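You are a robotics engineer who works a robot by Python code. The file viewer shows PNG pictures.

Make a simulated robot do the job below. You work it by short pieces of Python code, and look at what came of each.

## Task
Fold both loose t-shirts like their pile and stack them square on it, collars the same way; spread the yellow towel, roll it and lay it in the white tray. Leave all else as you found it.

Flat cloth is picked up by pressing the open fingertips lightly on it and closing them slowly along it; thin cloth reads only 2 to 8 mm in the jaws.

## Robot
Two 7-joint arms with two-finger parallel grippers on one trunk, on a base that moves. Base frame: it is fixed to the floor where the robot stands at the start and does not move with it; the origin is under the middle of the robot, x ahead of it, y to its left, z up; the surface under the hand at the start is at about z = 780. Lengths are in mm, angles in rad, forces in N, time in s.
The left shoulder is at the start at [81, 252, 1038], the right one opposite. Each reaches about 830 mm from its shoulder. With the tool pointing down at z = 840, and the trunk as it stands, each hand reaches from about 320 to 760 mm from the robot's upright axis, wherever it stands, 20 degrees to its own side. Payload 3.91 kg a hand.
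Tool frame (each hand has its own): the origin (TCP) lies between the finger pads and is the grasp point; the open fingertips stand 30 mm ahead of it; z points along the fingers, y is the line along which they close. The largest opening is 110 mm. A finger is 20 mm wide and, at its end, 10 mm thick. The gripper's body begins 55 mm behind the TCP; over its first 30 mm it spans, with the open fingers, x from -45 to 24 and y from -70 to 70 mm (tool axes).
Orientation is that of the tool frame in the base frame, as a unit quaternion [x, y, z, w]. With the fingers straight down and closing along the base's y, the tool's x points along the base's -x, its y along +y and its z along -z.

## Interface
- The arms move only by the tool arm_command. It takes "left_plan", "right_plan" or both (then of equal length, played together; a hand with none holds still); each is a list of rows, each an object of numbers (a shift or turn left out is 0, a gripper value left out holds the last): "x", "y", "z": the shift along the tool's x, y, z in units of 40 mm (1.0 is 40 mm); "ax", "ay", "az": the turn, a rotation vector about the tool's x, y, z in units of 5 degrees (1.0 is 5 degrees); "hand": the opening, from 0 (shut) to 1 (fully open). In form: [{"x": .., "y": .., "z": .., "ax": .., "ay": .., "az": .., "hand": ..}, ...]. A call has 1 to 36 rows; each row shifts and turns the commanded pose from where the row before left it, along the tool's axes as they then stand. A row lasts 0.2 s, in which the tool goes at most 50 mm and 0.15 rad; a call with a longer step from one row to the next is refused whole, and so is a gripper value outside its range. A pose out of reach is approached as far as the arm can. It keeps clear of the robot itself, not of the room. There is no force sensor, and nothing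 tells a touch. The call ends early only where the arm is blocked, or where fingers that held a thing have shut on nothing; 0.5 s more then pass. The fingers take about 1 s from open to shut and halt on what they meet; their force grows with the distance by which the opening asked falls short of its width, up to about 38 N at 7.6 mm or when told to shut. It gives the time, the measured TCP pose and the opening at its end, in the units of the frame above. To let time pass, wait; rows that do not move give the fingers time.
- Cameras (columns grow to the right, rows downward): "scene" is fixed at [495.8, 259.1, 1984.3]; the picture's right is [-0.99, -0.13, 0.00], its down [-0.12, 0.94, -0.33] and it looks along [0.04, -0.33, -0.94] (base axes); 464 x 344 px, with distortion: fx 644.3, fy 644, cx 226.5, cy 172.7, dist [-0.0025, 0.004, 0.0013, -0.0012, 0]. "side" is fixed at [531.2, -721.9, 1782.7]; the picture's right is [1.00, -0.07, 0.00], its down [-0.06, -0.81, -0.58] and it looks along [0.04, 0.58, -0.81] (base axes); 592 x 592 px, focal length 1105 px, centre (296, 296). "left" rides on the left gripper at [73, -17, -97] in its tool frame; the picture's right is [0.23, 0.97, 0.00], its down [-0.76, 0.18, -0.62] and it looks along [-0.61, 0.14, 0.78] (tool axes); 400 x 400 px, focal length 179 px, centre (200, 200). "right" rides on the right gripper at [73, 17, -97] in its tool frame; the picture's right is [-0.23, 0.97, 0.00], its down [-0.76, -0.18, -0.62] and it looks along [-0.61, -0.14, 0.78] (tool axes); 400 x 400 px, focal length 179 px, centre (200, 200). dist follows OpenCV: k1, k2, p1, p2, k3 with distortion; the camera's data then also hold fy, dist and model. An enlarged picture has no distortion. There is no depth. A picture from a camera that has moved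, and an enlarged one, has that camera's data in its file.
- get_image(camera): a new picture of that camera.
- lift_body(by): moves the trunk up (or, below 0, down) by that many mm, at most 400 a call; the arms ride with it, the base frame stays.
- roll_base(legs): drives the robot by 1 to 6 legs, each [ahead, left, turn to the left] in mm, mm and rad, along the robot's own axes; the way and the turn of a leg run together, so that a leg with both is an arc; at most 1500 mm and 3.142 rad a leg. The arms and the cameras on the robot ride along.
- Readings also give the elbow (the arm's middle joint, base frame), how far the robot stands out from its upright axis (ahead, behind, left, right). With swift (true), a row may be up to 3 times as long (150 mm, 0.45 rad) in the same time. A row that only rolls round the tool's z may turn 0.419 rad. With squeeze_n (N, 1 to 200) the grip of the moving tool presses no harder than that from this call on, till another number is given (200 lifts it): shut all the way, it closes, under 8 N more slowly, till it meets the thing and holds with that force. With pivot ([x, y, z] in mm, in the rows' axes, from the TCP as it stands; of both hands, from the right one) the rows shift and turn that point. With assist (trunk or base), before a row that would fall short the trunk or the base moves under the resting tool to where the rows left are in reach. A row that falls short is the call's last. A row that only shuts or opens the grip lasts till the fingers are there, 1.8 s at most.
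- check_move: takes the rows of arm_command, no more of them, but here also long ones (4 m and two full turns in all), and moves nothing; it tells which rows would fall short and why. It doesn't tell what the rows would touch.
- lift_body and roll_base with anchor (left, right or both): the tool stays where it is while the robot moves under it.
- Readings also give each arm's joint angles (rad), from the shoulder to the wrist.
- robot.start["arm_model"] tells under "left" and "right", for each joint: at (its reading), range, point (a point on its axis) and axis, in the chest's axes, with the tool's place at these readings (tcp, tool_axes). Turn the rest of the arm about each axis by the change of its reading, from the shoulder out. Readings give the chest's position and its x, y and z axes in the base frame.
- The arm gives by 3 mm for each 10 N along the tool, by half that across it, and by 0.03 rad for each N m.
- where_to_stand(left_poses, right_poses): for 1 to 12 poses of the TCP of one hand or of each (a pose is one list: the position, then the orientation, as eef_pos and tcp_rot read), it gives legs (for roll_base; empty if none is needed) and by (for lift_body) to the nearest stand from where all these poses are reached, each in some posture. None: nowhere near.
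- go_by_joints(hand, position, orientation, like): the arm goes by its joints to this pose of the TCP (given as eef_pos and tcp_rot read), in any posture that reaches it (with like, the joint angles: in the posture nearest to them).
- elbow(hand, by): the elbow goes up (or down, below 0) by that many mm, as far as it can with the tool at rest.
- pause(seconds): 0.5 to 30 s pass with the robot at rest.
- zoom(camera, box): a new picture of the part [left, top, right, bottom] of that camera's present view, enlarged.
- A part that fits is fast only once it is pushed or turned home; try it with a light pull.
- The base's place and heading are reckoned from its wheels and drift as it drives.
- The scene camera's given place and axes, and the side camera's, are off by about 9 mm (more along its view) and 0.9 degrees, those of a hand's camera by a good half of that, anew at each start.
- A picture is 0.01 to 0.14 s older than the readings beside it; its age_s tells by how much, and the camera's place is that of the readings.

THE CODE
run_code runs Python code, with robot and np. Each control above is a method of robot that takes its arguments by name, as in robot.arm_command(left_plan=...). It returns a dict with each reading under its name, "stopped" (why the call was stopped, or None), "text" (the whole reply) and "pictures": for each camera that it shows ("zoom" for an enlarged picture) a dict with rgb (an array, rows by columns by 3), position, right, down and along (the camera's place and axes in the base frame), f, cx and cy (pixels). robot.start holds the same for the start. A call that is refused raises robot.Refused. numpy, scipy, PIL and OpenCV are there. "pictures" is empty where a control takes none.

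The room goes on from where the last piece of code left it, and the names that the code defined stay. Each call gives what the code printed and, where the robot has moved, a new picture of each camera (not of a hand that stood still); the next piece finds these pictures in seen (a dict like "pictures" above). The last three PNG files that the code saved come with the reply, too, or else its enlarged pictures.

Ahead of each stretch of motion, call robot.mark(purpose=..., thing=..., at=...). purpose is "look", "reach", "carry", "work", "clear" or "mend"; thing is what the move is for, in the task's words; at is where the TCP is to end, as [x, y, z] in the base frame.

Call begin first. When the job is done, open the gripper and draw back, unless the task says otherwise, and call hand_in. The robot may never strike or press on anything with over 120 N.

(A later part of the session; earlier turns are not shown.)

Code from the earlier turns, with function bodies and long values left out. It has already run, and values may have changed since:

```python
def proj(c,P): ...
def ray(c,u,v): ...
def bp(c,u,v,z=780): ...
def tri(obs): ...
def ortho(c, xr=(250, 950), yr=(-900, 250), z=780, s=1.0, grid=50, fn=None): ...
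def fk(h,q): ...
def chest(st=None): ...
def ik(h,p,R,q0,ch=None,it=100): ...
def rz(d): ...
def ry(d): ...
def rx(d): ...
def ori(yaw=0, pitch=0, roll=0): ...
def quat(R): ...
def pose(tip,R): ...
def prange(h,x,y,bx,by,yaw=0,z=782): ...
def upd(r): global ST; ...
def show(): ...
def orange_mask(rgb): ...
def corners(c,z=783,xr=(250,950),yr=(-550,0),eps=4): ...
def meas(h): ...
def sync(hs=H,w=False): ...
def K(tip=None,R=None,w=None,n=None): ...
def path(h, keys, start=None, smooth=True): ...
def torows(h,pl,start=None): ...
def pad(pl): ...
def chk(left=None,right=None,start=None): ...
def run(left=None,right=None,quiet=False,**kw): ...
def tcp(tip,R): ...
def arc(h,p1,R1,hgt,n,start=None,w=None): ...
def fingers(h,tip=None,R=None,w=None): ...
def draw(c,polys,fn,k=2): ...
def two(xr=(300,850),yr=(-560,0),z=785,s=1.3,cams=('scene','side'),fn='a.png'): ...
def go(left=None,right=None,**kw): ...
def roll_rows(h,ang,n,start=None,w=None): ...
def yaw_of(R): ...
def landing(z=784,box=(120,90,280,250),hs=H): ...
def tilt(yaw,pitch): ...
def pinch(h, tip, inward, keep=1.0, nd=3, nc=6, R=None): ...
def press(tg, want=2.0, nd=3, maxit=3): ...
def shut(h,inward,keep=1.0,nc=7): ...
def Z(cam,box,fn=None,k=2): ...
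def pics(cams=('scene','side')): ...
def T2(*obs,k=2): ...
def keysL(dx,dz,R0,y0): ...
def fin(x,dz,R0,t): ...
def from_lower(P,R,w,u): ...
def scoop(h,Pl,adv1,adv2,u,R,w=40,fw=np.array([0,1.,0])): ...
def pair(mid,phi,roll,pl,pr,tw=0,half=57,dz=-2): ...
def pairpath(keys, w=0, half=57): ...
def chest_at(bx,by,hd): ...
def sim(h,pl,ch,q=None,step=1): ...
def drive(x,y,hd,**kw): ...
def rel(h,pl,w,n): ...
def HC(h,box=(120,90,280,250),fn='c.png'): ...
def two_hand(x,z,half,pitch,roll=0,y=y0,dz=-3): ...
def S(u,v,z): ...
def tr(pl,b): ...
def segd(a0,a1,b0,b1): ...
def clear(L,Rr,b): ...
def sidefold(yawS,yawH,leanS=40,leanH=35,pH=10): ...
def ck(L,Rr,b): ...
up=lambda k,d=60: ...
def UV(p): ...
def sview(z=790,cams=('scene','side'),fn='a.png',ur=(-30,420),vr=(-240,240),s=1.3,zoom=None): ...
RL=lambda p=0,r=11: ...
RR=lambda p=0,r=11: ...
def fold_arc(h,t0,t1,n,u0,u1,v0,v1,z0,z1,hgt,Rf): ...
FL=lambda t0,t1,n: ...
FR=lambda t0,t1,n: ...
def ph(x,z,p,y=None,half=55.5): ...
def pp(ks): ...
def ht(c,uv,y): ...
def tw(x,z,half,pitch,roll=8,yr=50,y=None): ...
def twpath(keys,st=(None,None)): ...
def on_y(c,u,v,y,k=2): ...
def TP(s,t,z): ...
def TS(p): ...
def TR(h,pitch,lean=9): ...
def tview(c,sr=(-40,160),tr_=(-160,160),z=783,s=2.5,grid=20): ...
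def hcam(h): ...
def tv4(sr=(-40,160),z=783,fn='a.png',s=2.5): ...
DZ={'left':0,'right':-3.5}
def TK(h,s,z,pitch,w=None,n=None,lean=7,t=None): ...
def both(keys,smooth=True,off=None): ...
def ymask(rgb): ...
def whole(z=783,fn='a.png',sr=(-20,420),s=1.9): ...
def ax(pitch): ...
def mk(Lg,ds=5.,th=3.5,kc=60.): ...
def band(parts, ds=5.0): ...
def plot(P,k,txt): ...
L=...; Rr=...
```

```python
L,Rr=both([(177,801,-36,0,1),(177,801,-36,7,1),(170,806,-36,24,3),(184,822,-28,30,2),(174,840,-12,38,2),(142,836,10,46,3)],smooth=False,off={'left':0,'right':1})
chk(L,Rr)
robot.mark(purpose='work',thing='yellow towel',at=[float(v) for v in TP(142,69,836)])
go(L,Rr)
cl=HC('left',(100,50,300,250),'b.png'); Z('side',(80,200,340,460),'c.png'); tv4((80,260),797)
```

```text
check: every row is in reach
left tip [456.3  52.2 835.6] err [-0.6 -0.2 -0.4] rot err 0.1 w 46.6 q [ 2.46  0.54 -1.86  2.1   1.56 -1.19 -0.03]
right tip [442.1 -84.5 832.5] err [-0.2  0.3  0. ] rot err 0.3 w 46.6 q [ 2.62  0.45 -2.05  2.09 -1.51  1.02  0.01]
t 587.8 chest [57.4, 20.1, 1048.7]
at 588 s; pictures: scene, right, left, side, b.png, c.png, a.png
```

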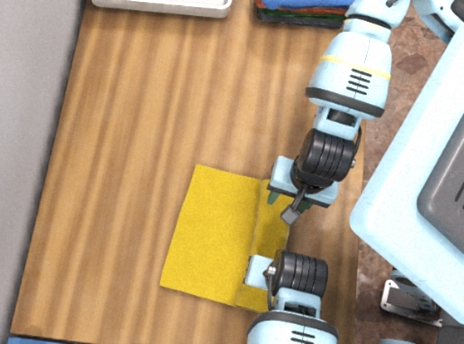

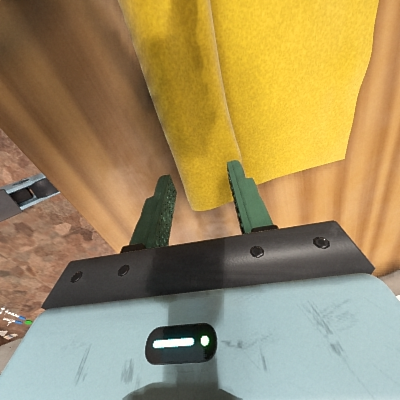

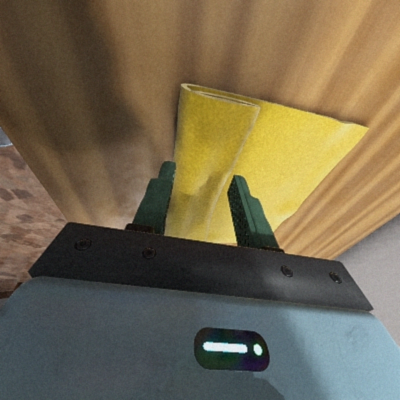

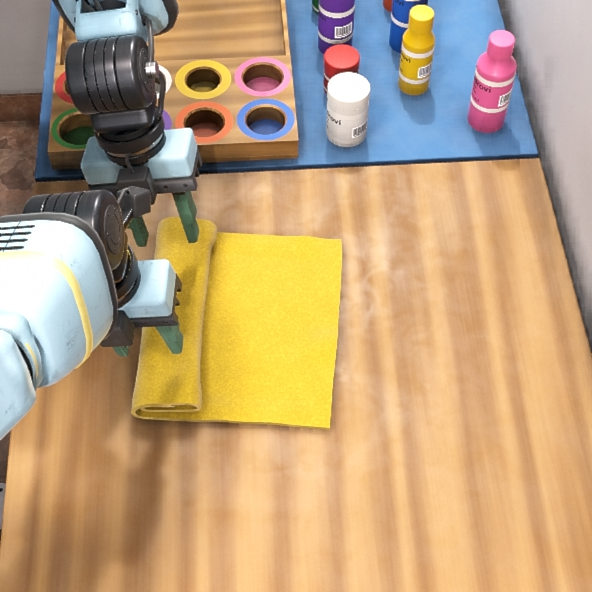

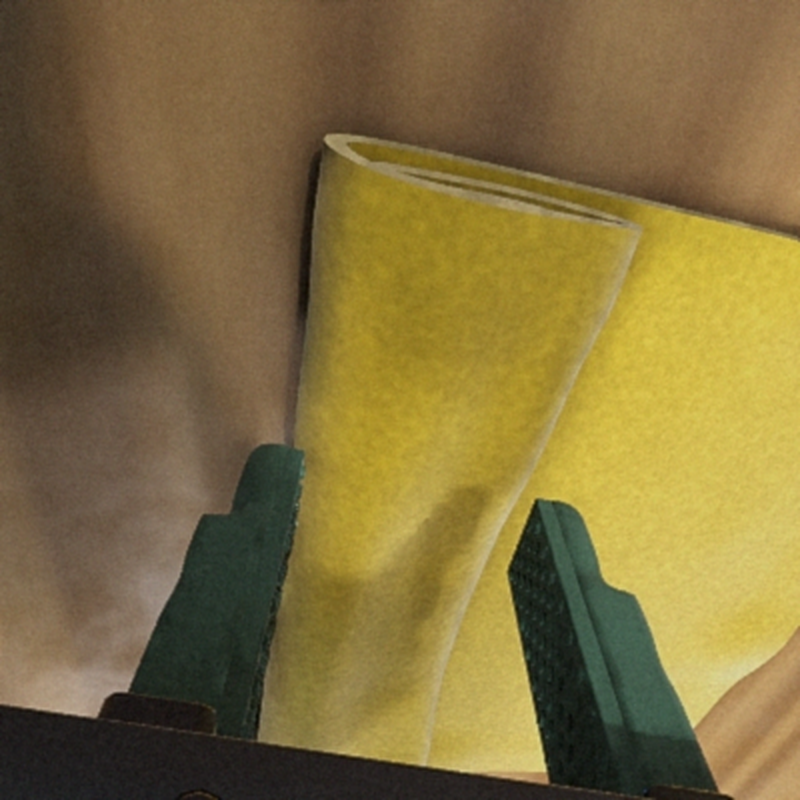

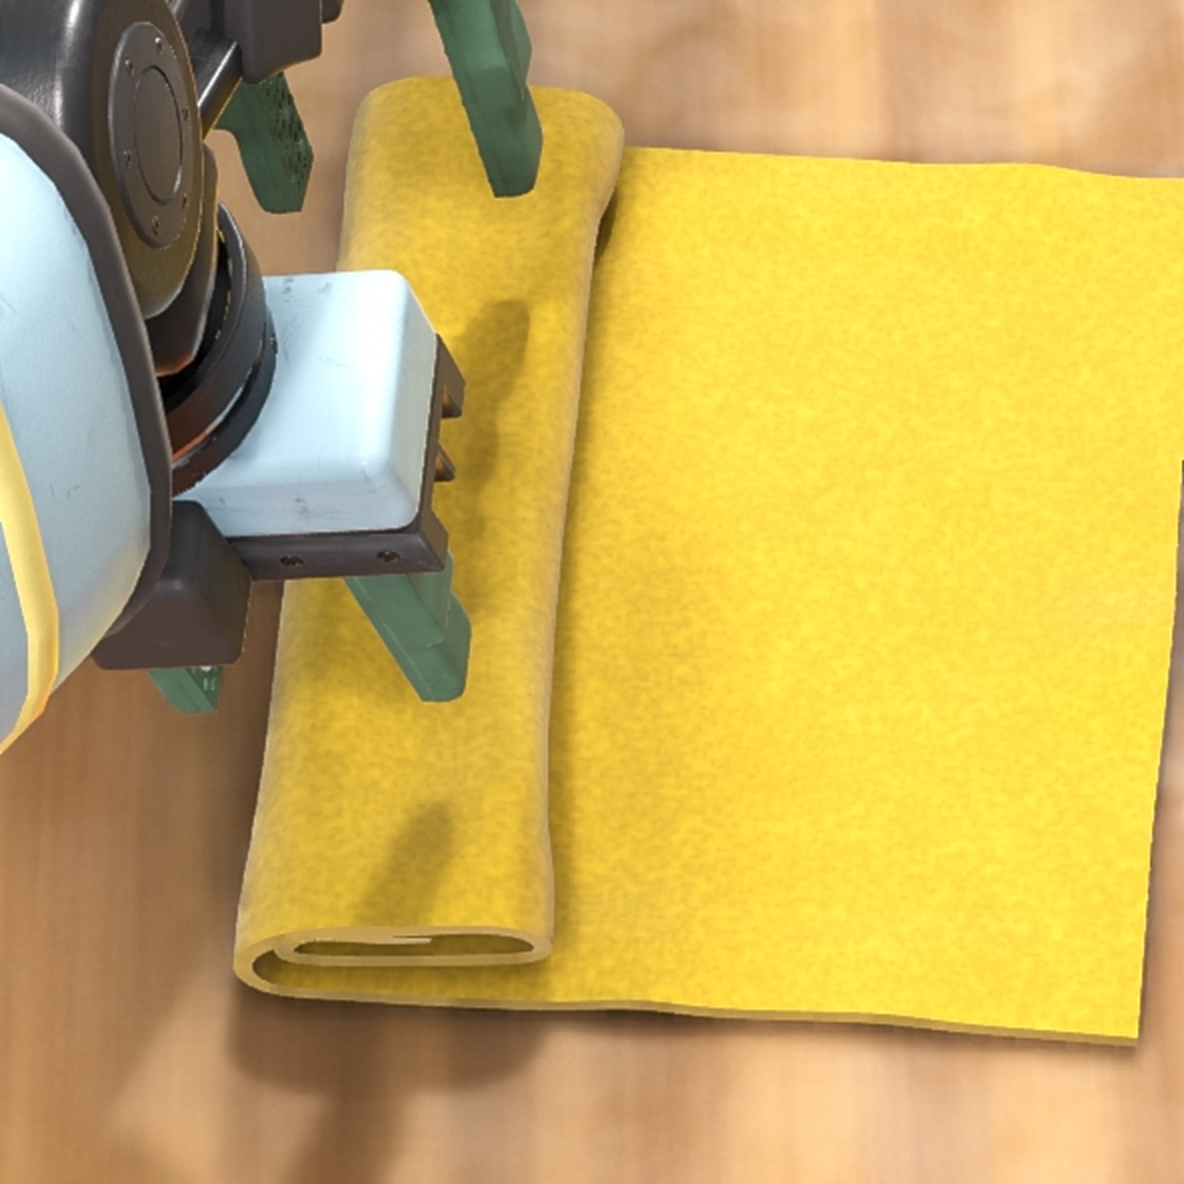

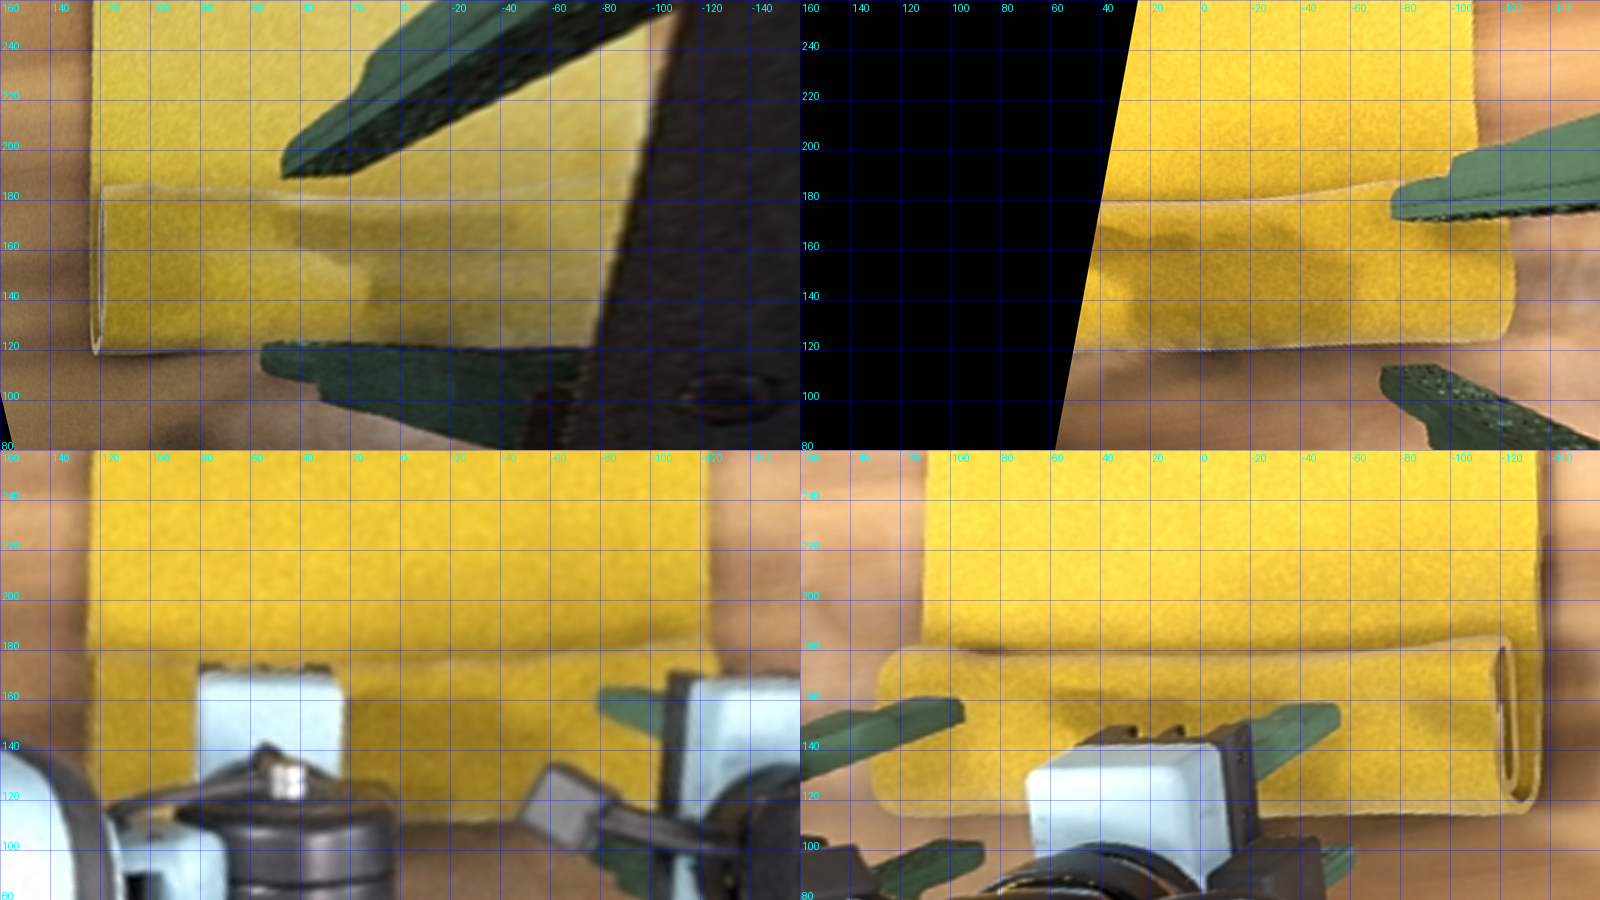

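```python
L,Rr=both([(139,793,12,46,4),(129,793,12,0,7),(129,793,12,0,1)],smooth=False,off={'left':0,'right':3})
robot.mark(purpose='reach',thing='yellow towel',at=[float(v) for v in TP(129,69,793)])
go(L,Rr)
cl=HC('left',(100,50,300,250),'b.png'); Z('side',(80,200,340,460),'c.png'); tv4((80,260),797)
```

```text
left tip [443.9  54.  795. ] err [-0.2  0.1  2. ] rot err 0.5 w 9.2 q [ 2.41  0.52 -1.94  2.17  1.38 -1.14  0.09]
right tip [430.9 -83.2 790.9] err [-0.4  0.3  1.4] rot err 0.3 w 8.9 q [ 2.57  0.41 -2.11  2.14 -1.69  0.97  0.15]
t 590.5 chest [56.9, 20.0, 1048.7]
at 590 s; pictures: scene, right, left, side, b.png, c.png, a.png
```

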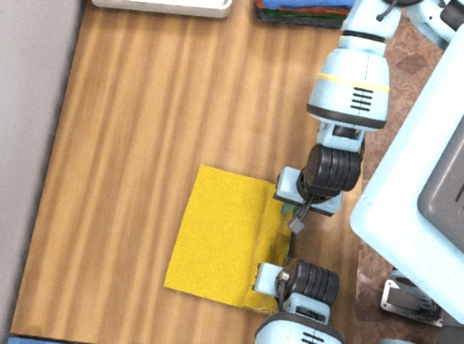

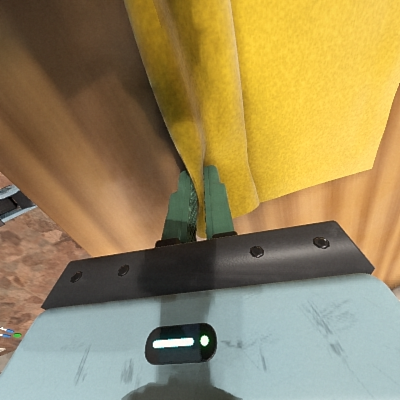

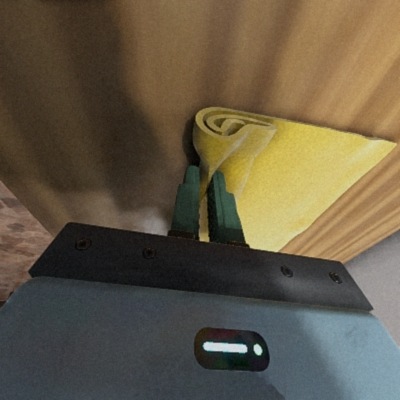

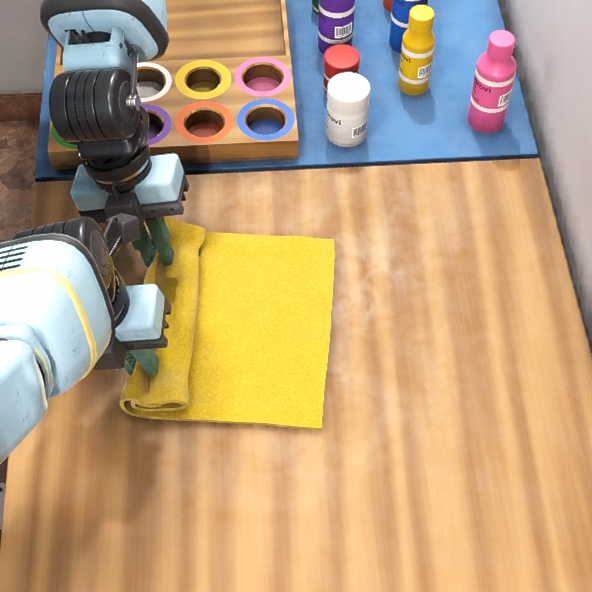

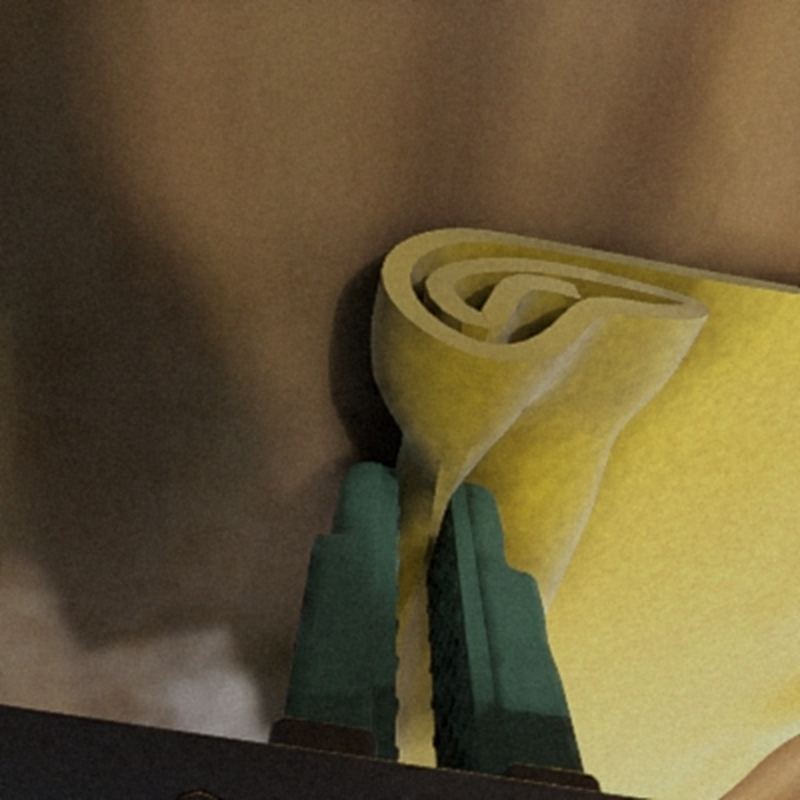

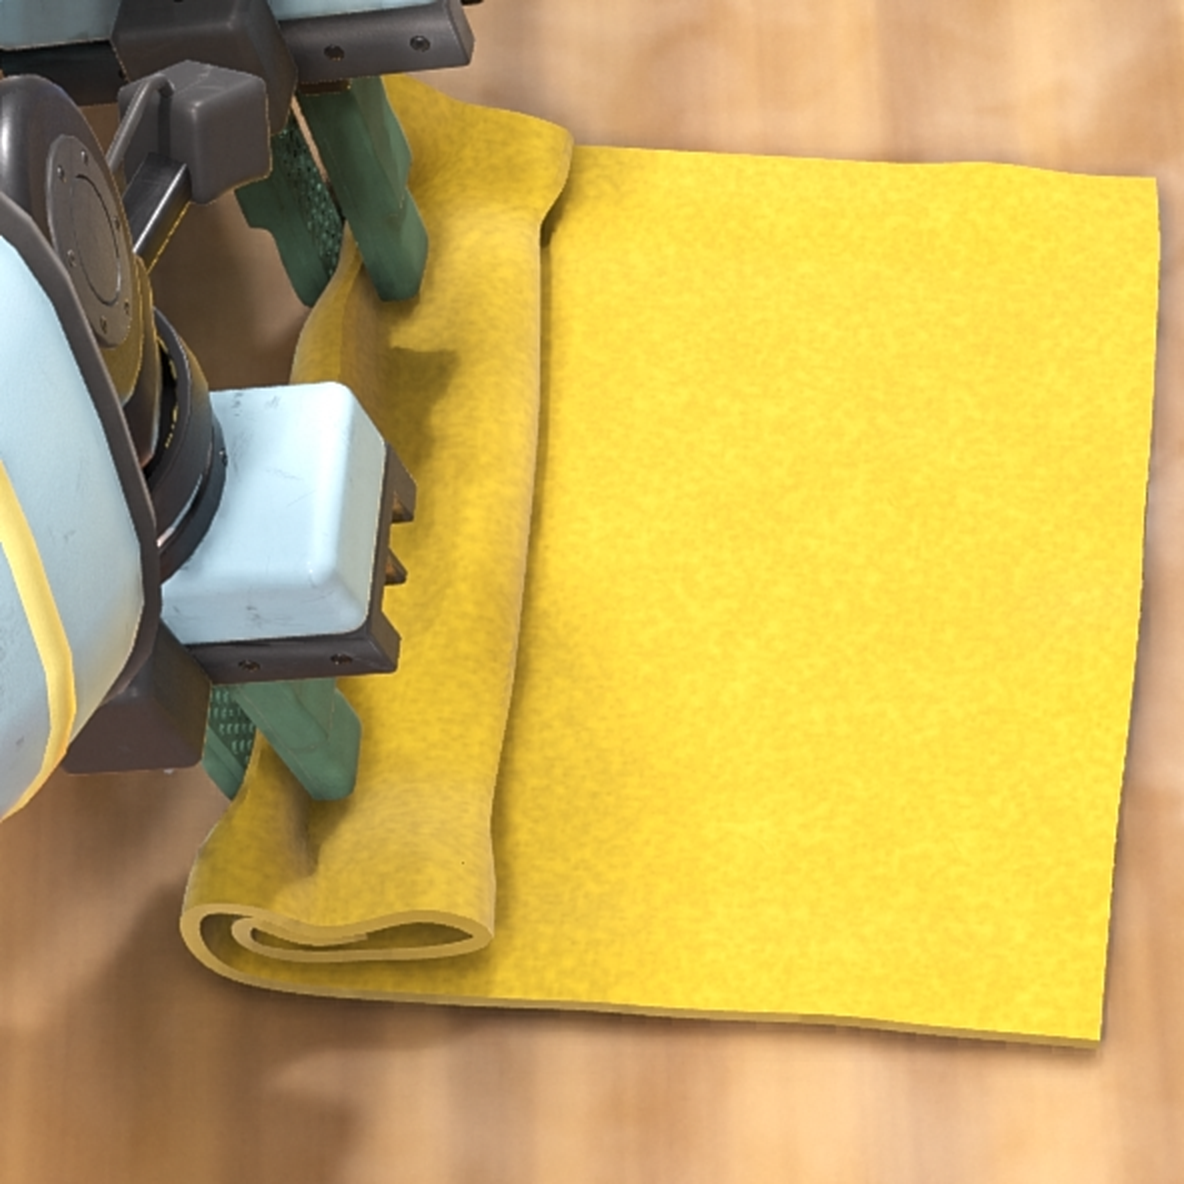

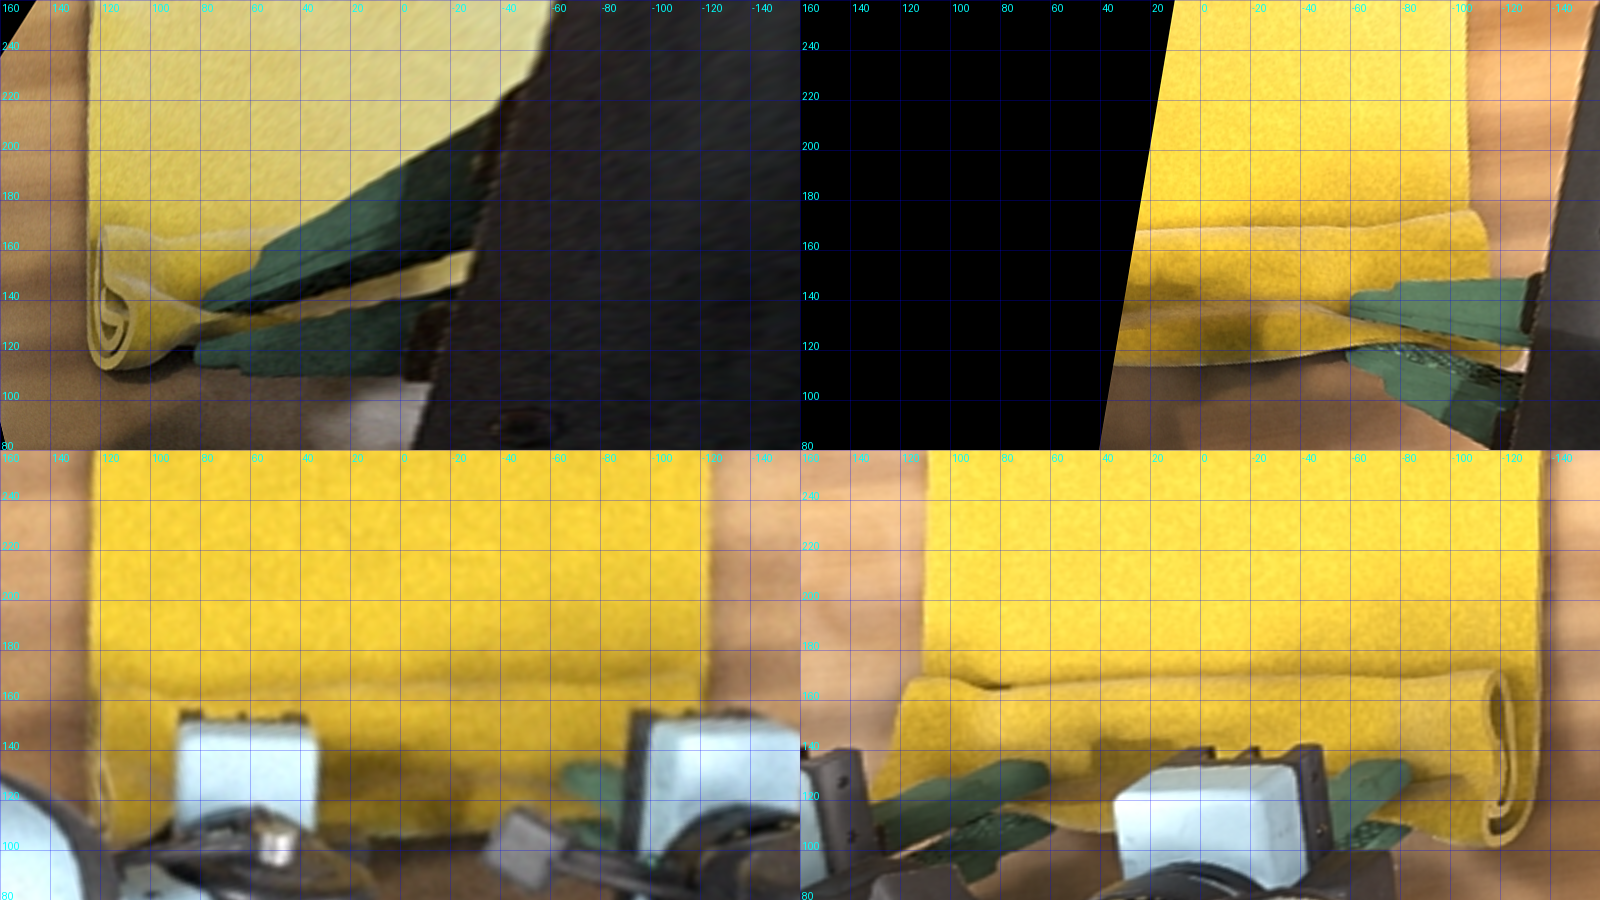

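```python
L,Rr=both([(134,809,5,0,2),(151,826,-5,0,2),(180,834,-17,0,2),(210,824,-29,0,2),(226,806,-35,0,2)],off={'left':0,'right':2}); chk(L,Rr)
robot.mark(purpose='work',thing='yellow towel',at=[float(v) for v in TP(226,69,806)])
go(L,Rr)
cl=HC('left',(100,50,300,250),'b.png'); tv4((120,300),797)
```

```text
check: every row is in reach
left tip [538.8  43.  806.1] err [-1.6  0.1  0.1] rot err 0.4 w 8.5 q [ 2.16  0.14 -1.79  0.86  2.2  -1.79 -0.83]
right tip [526.  -94.3 802. ] err [-0.8  0.1 -0.5] rot err 0.2 w 7.8 q [ 2.2   0.11 -1.91  0.83 -0.83  1.74 -0.85]
t 593.0 chest [56.9, 20.0, 1048.0]
at 593 s; pictures: scene, right, left, side, b.png, a.png
```

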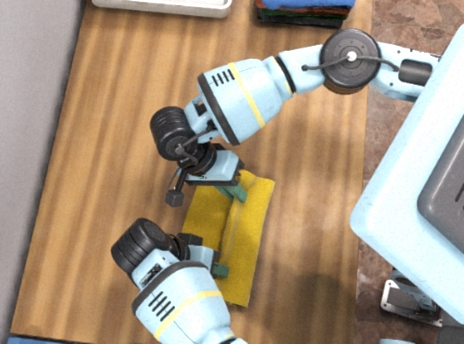

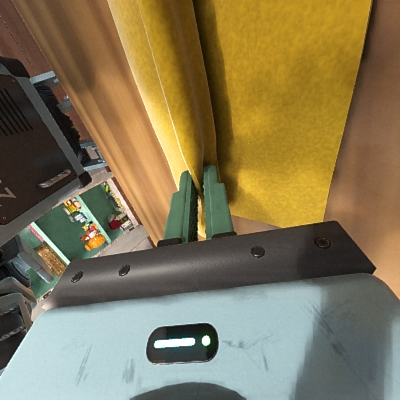

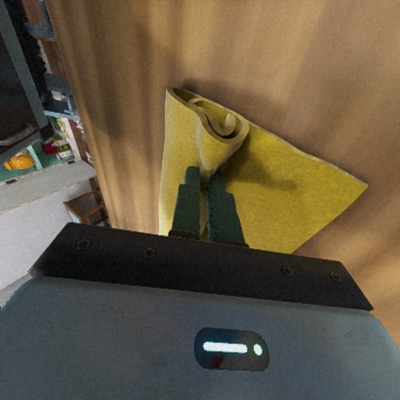

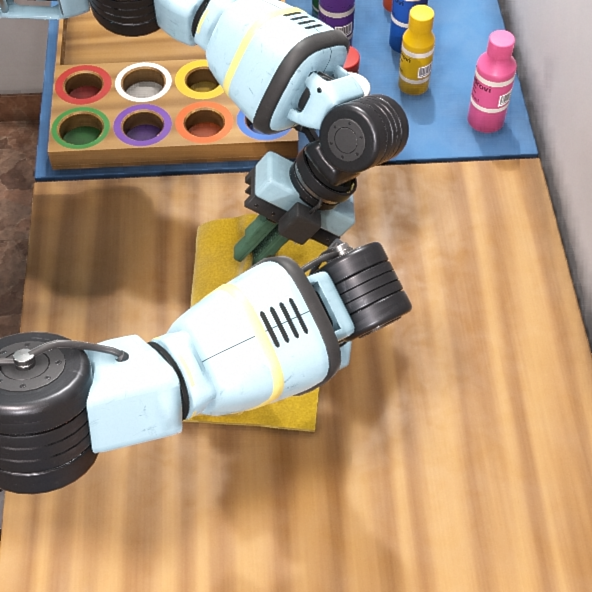

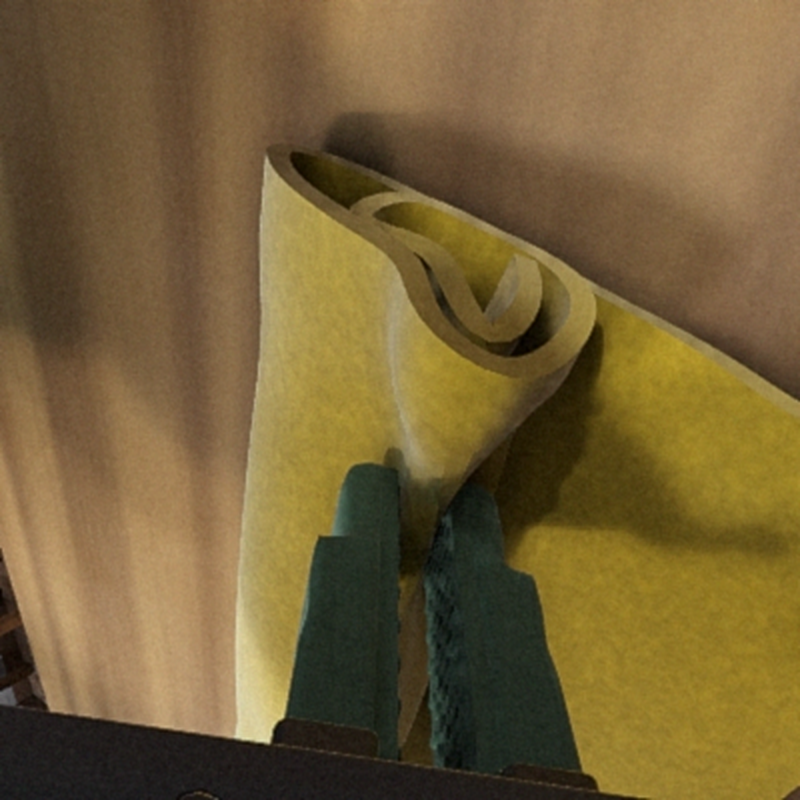

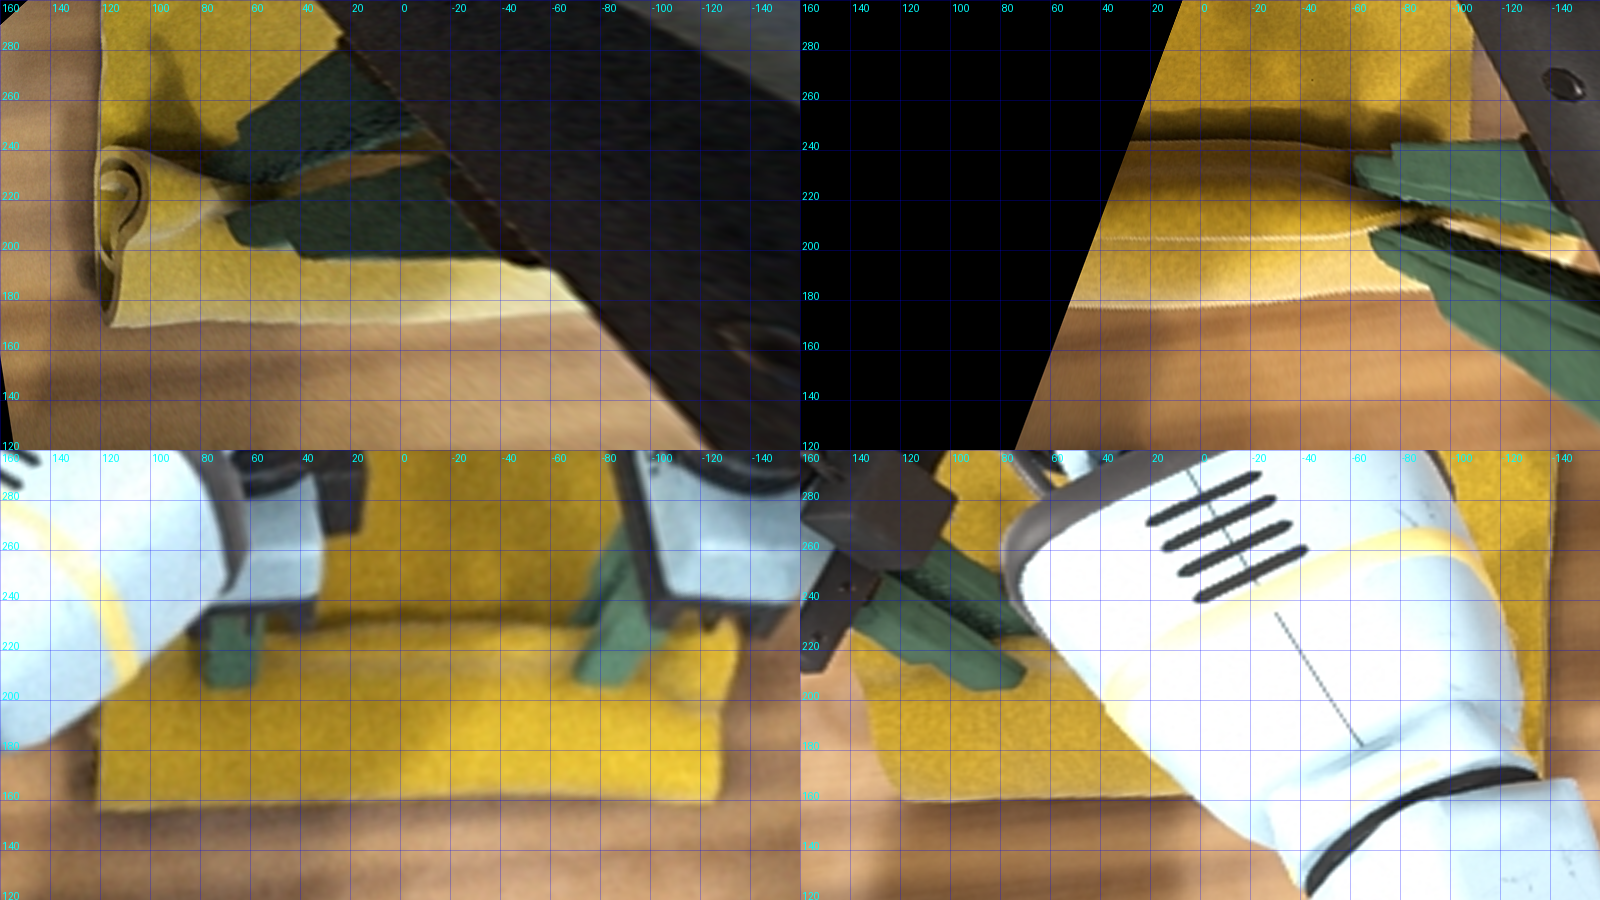

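```python
L,Rr=both([(205,828,-26,0,2),(168,839,-12,0,2),(168,826,-12,0,2),(194,821,-25,0,2),(216,806,-36,0,2)],off={'left':0,'right':1}); chk(L,Rr)
robot.mark(purpose='mend',thing='yellow towel',at=[float(v) for v in TP(216,69,806)])
go(L,Rr)
cl=HC('left',(100,50,300,250),'b.png'); tv4((120,300),797)
```

```text
check: every row is in reach
left tip [529.1  44.2 806.3] err [-1.3  0.1  0.3] rot err 0.2 w 8.5 q [ 2.16  0.17 -1.79  0.91  2.22 -1.79 -0.8 ]
right tip [515.  -93.  802.6] err [-0.8  0.2  0.1] rot err 0.2 w 7.8 q [ 2.21  0.14 -1.92  0.9  -0.81  1.72 -0.82]
t 595.6 chest [56.6, 20.1, 1048.5]
at 596 s; pictures: scene, right, left, side, b.png, a.png
```

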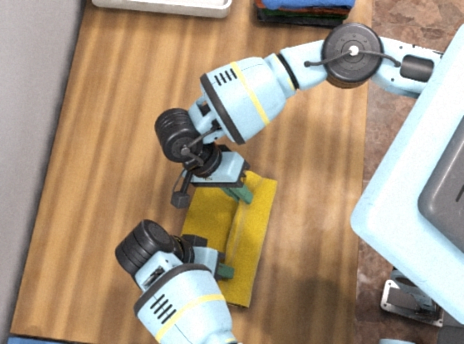

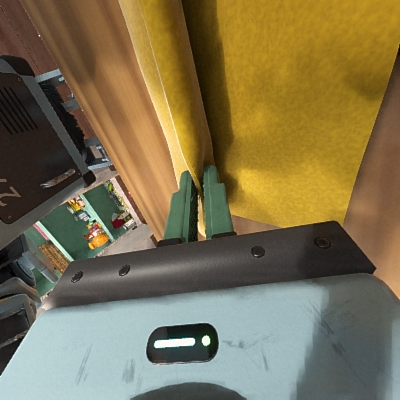

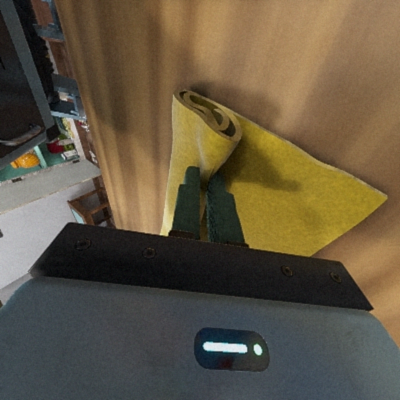

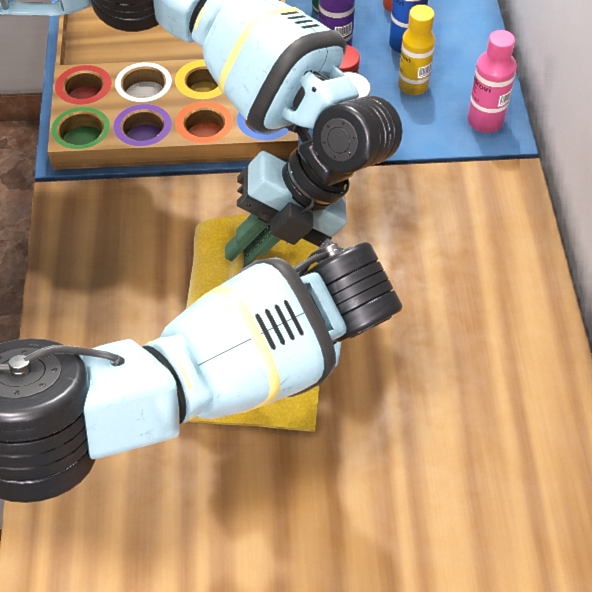

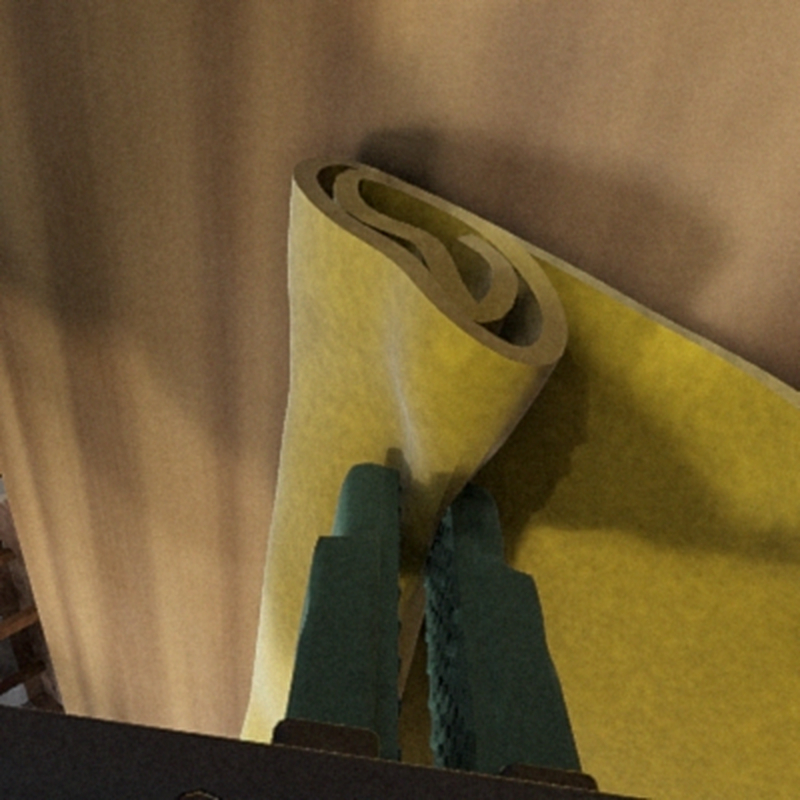

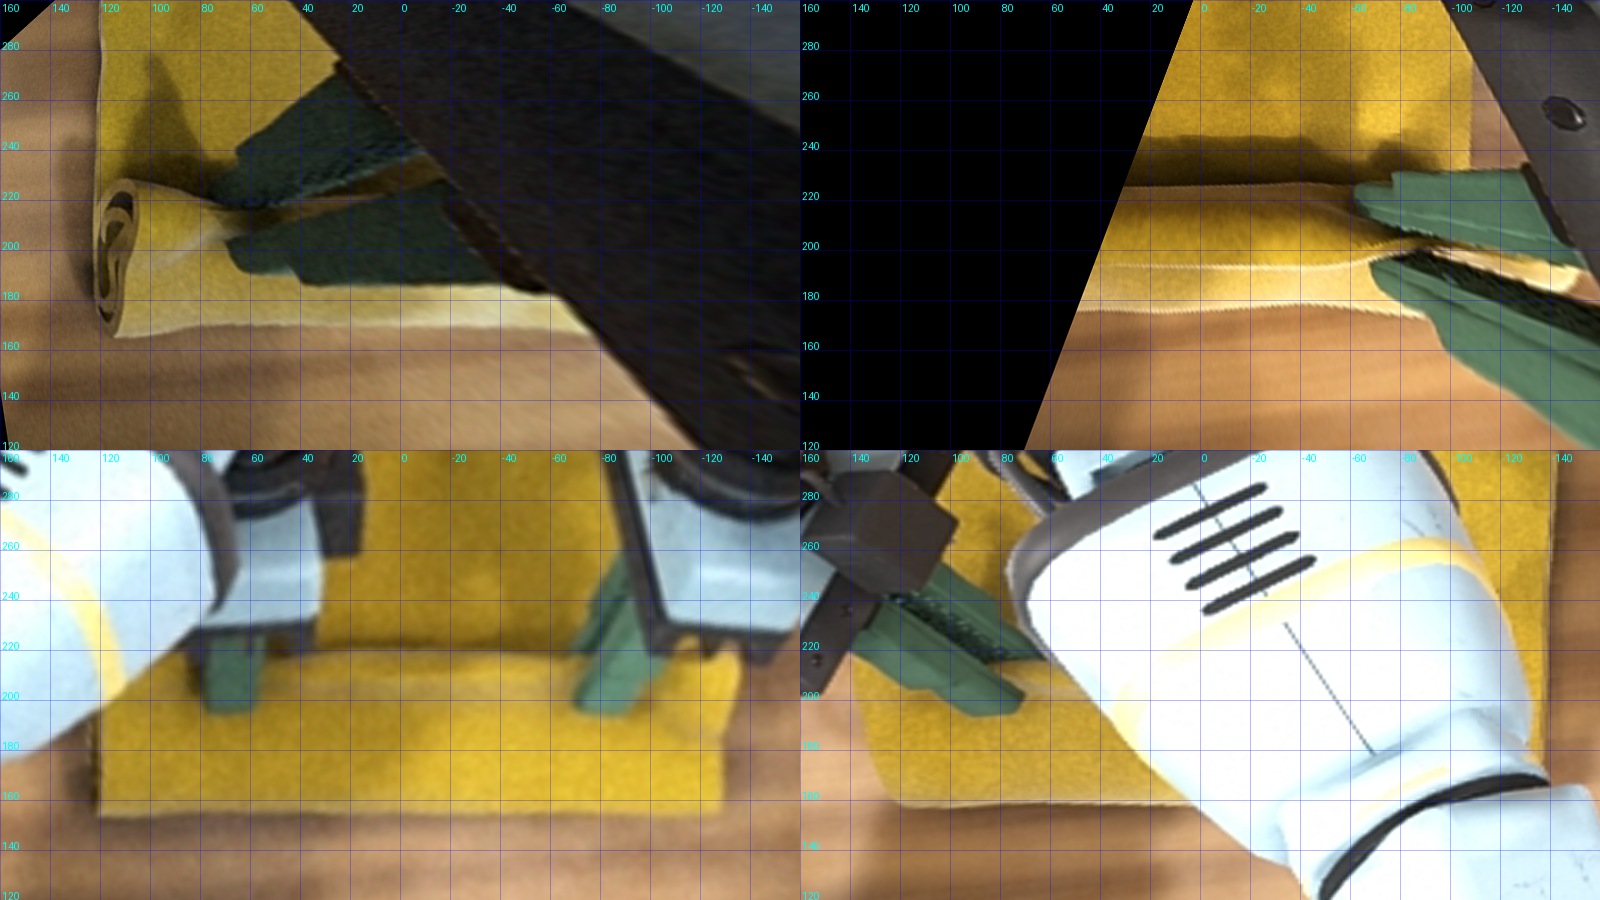

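```python
L,Rr=both([(225,803,-36,0,1),(225,803,-36,10,1),(218,808,-36,28,3),(233,826,-28,34,2),(222,846,-12,42,2),(190,842,12,50,3)],smooth=False,off={'left':0,'right':1})
chk(L,Rr)
robot.mark(purpose='work',thing='yellow towel',at=[float(v) for v in TP(190,69,842)])
go(L,Rr)
cl=HC('left',(100,50,300,250),'b.png'); Z('side',(110,200,370,460),'c.png'); tv4((140,340),799)
```

```text
check: every row is in reach
left tip [503.7  47.2 842. ] err [-0.9  0.2 -0. ] rot err 0.2 w 50.0 q [ 2.51  0.5  -1.93  1.95  1.6  -1.13 -0.16]
right tip [489.5 -91.1 838.1] err [-0.5 -0.8 -0.4] rot err 0.3 w 50.3 q [ 2.62  0.42 -2.07  1.94 -1.47  1.   -0.12]
t 598.5 chest [57.2, 19.8, 1048.9]
at 598 s; pictures: scene, right, left, side, b.png, c.png, a.png
```

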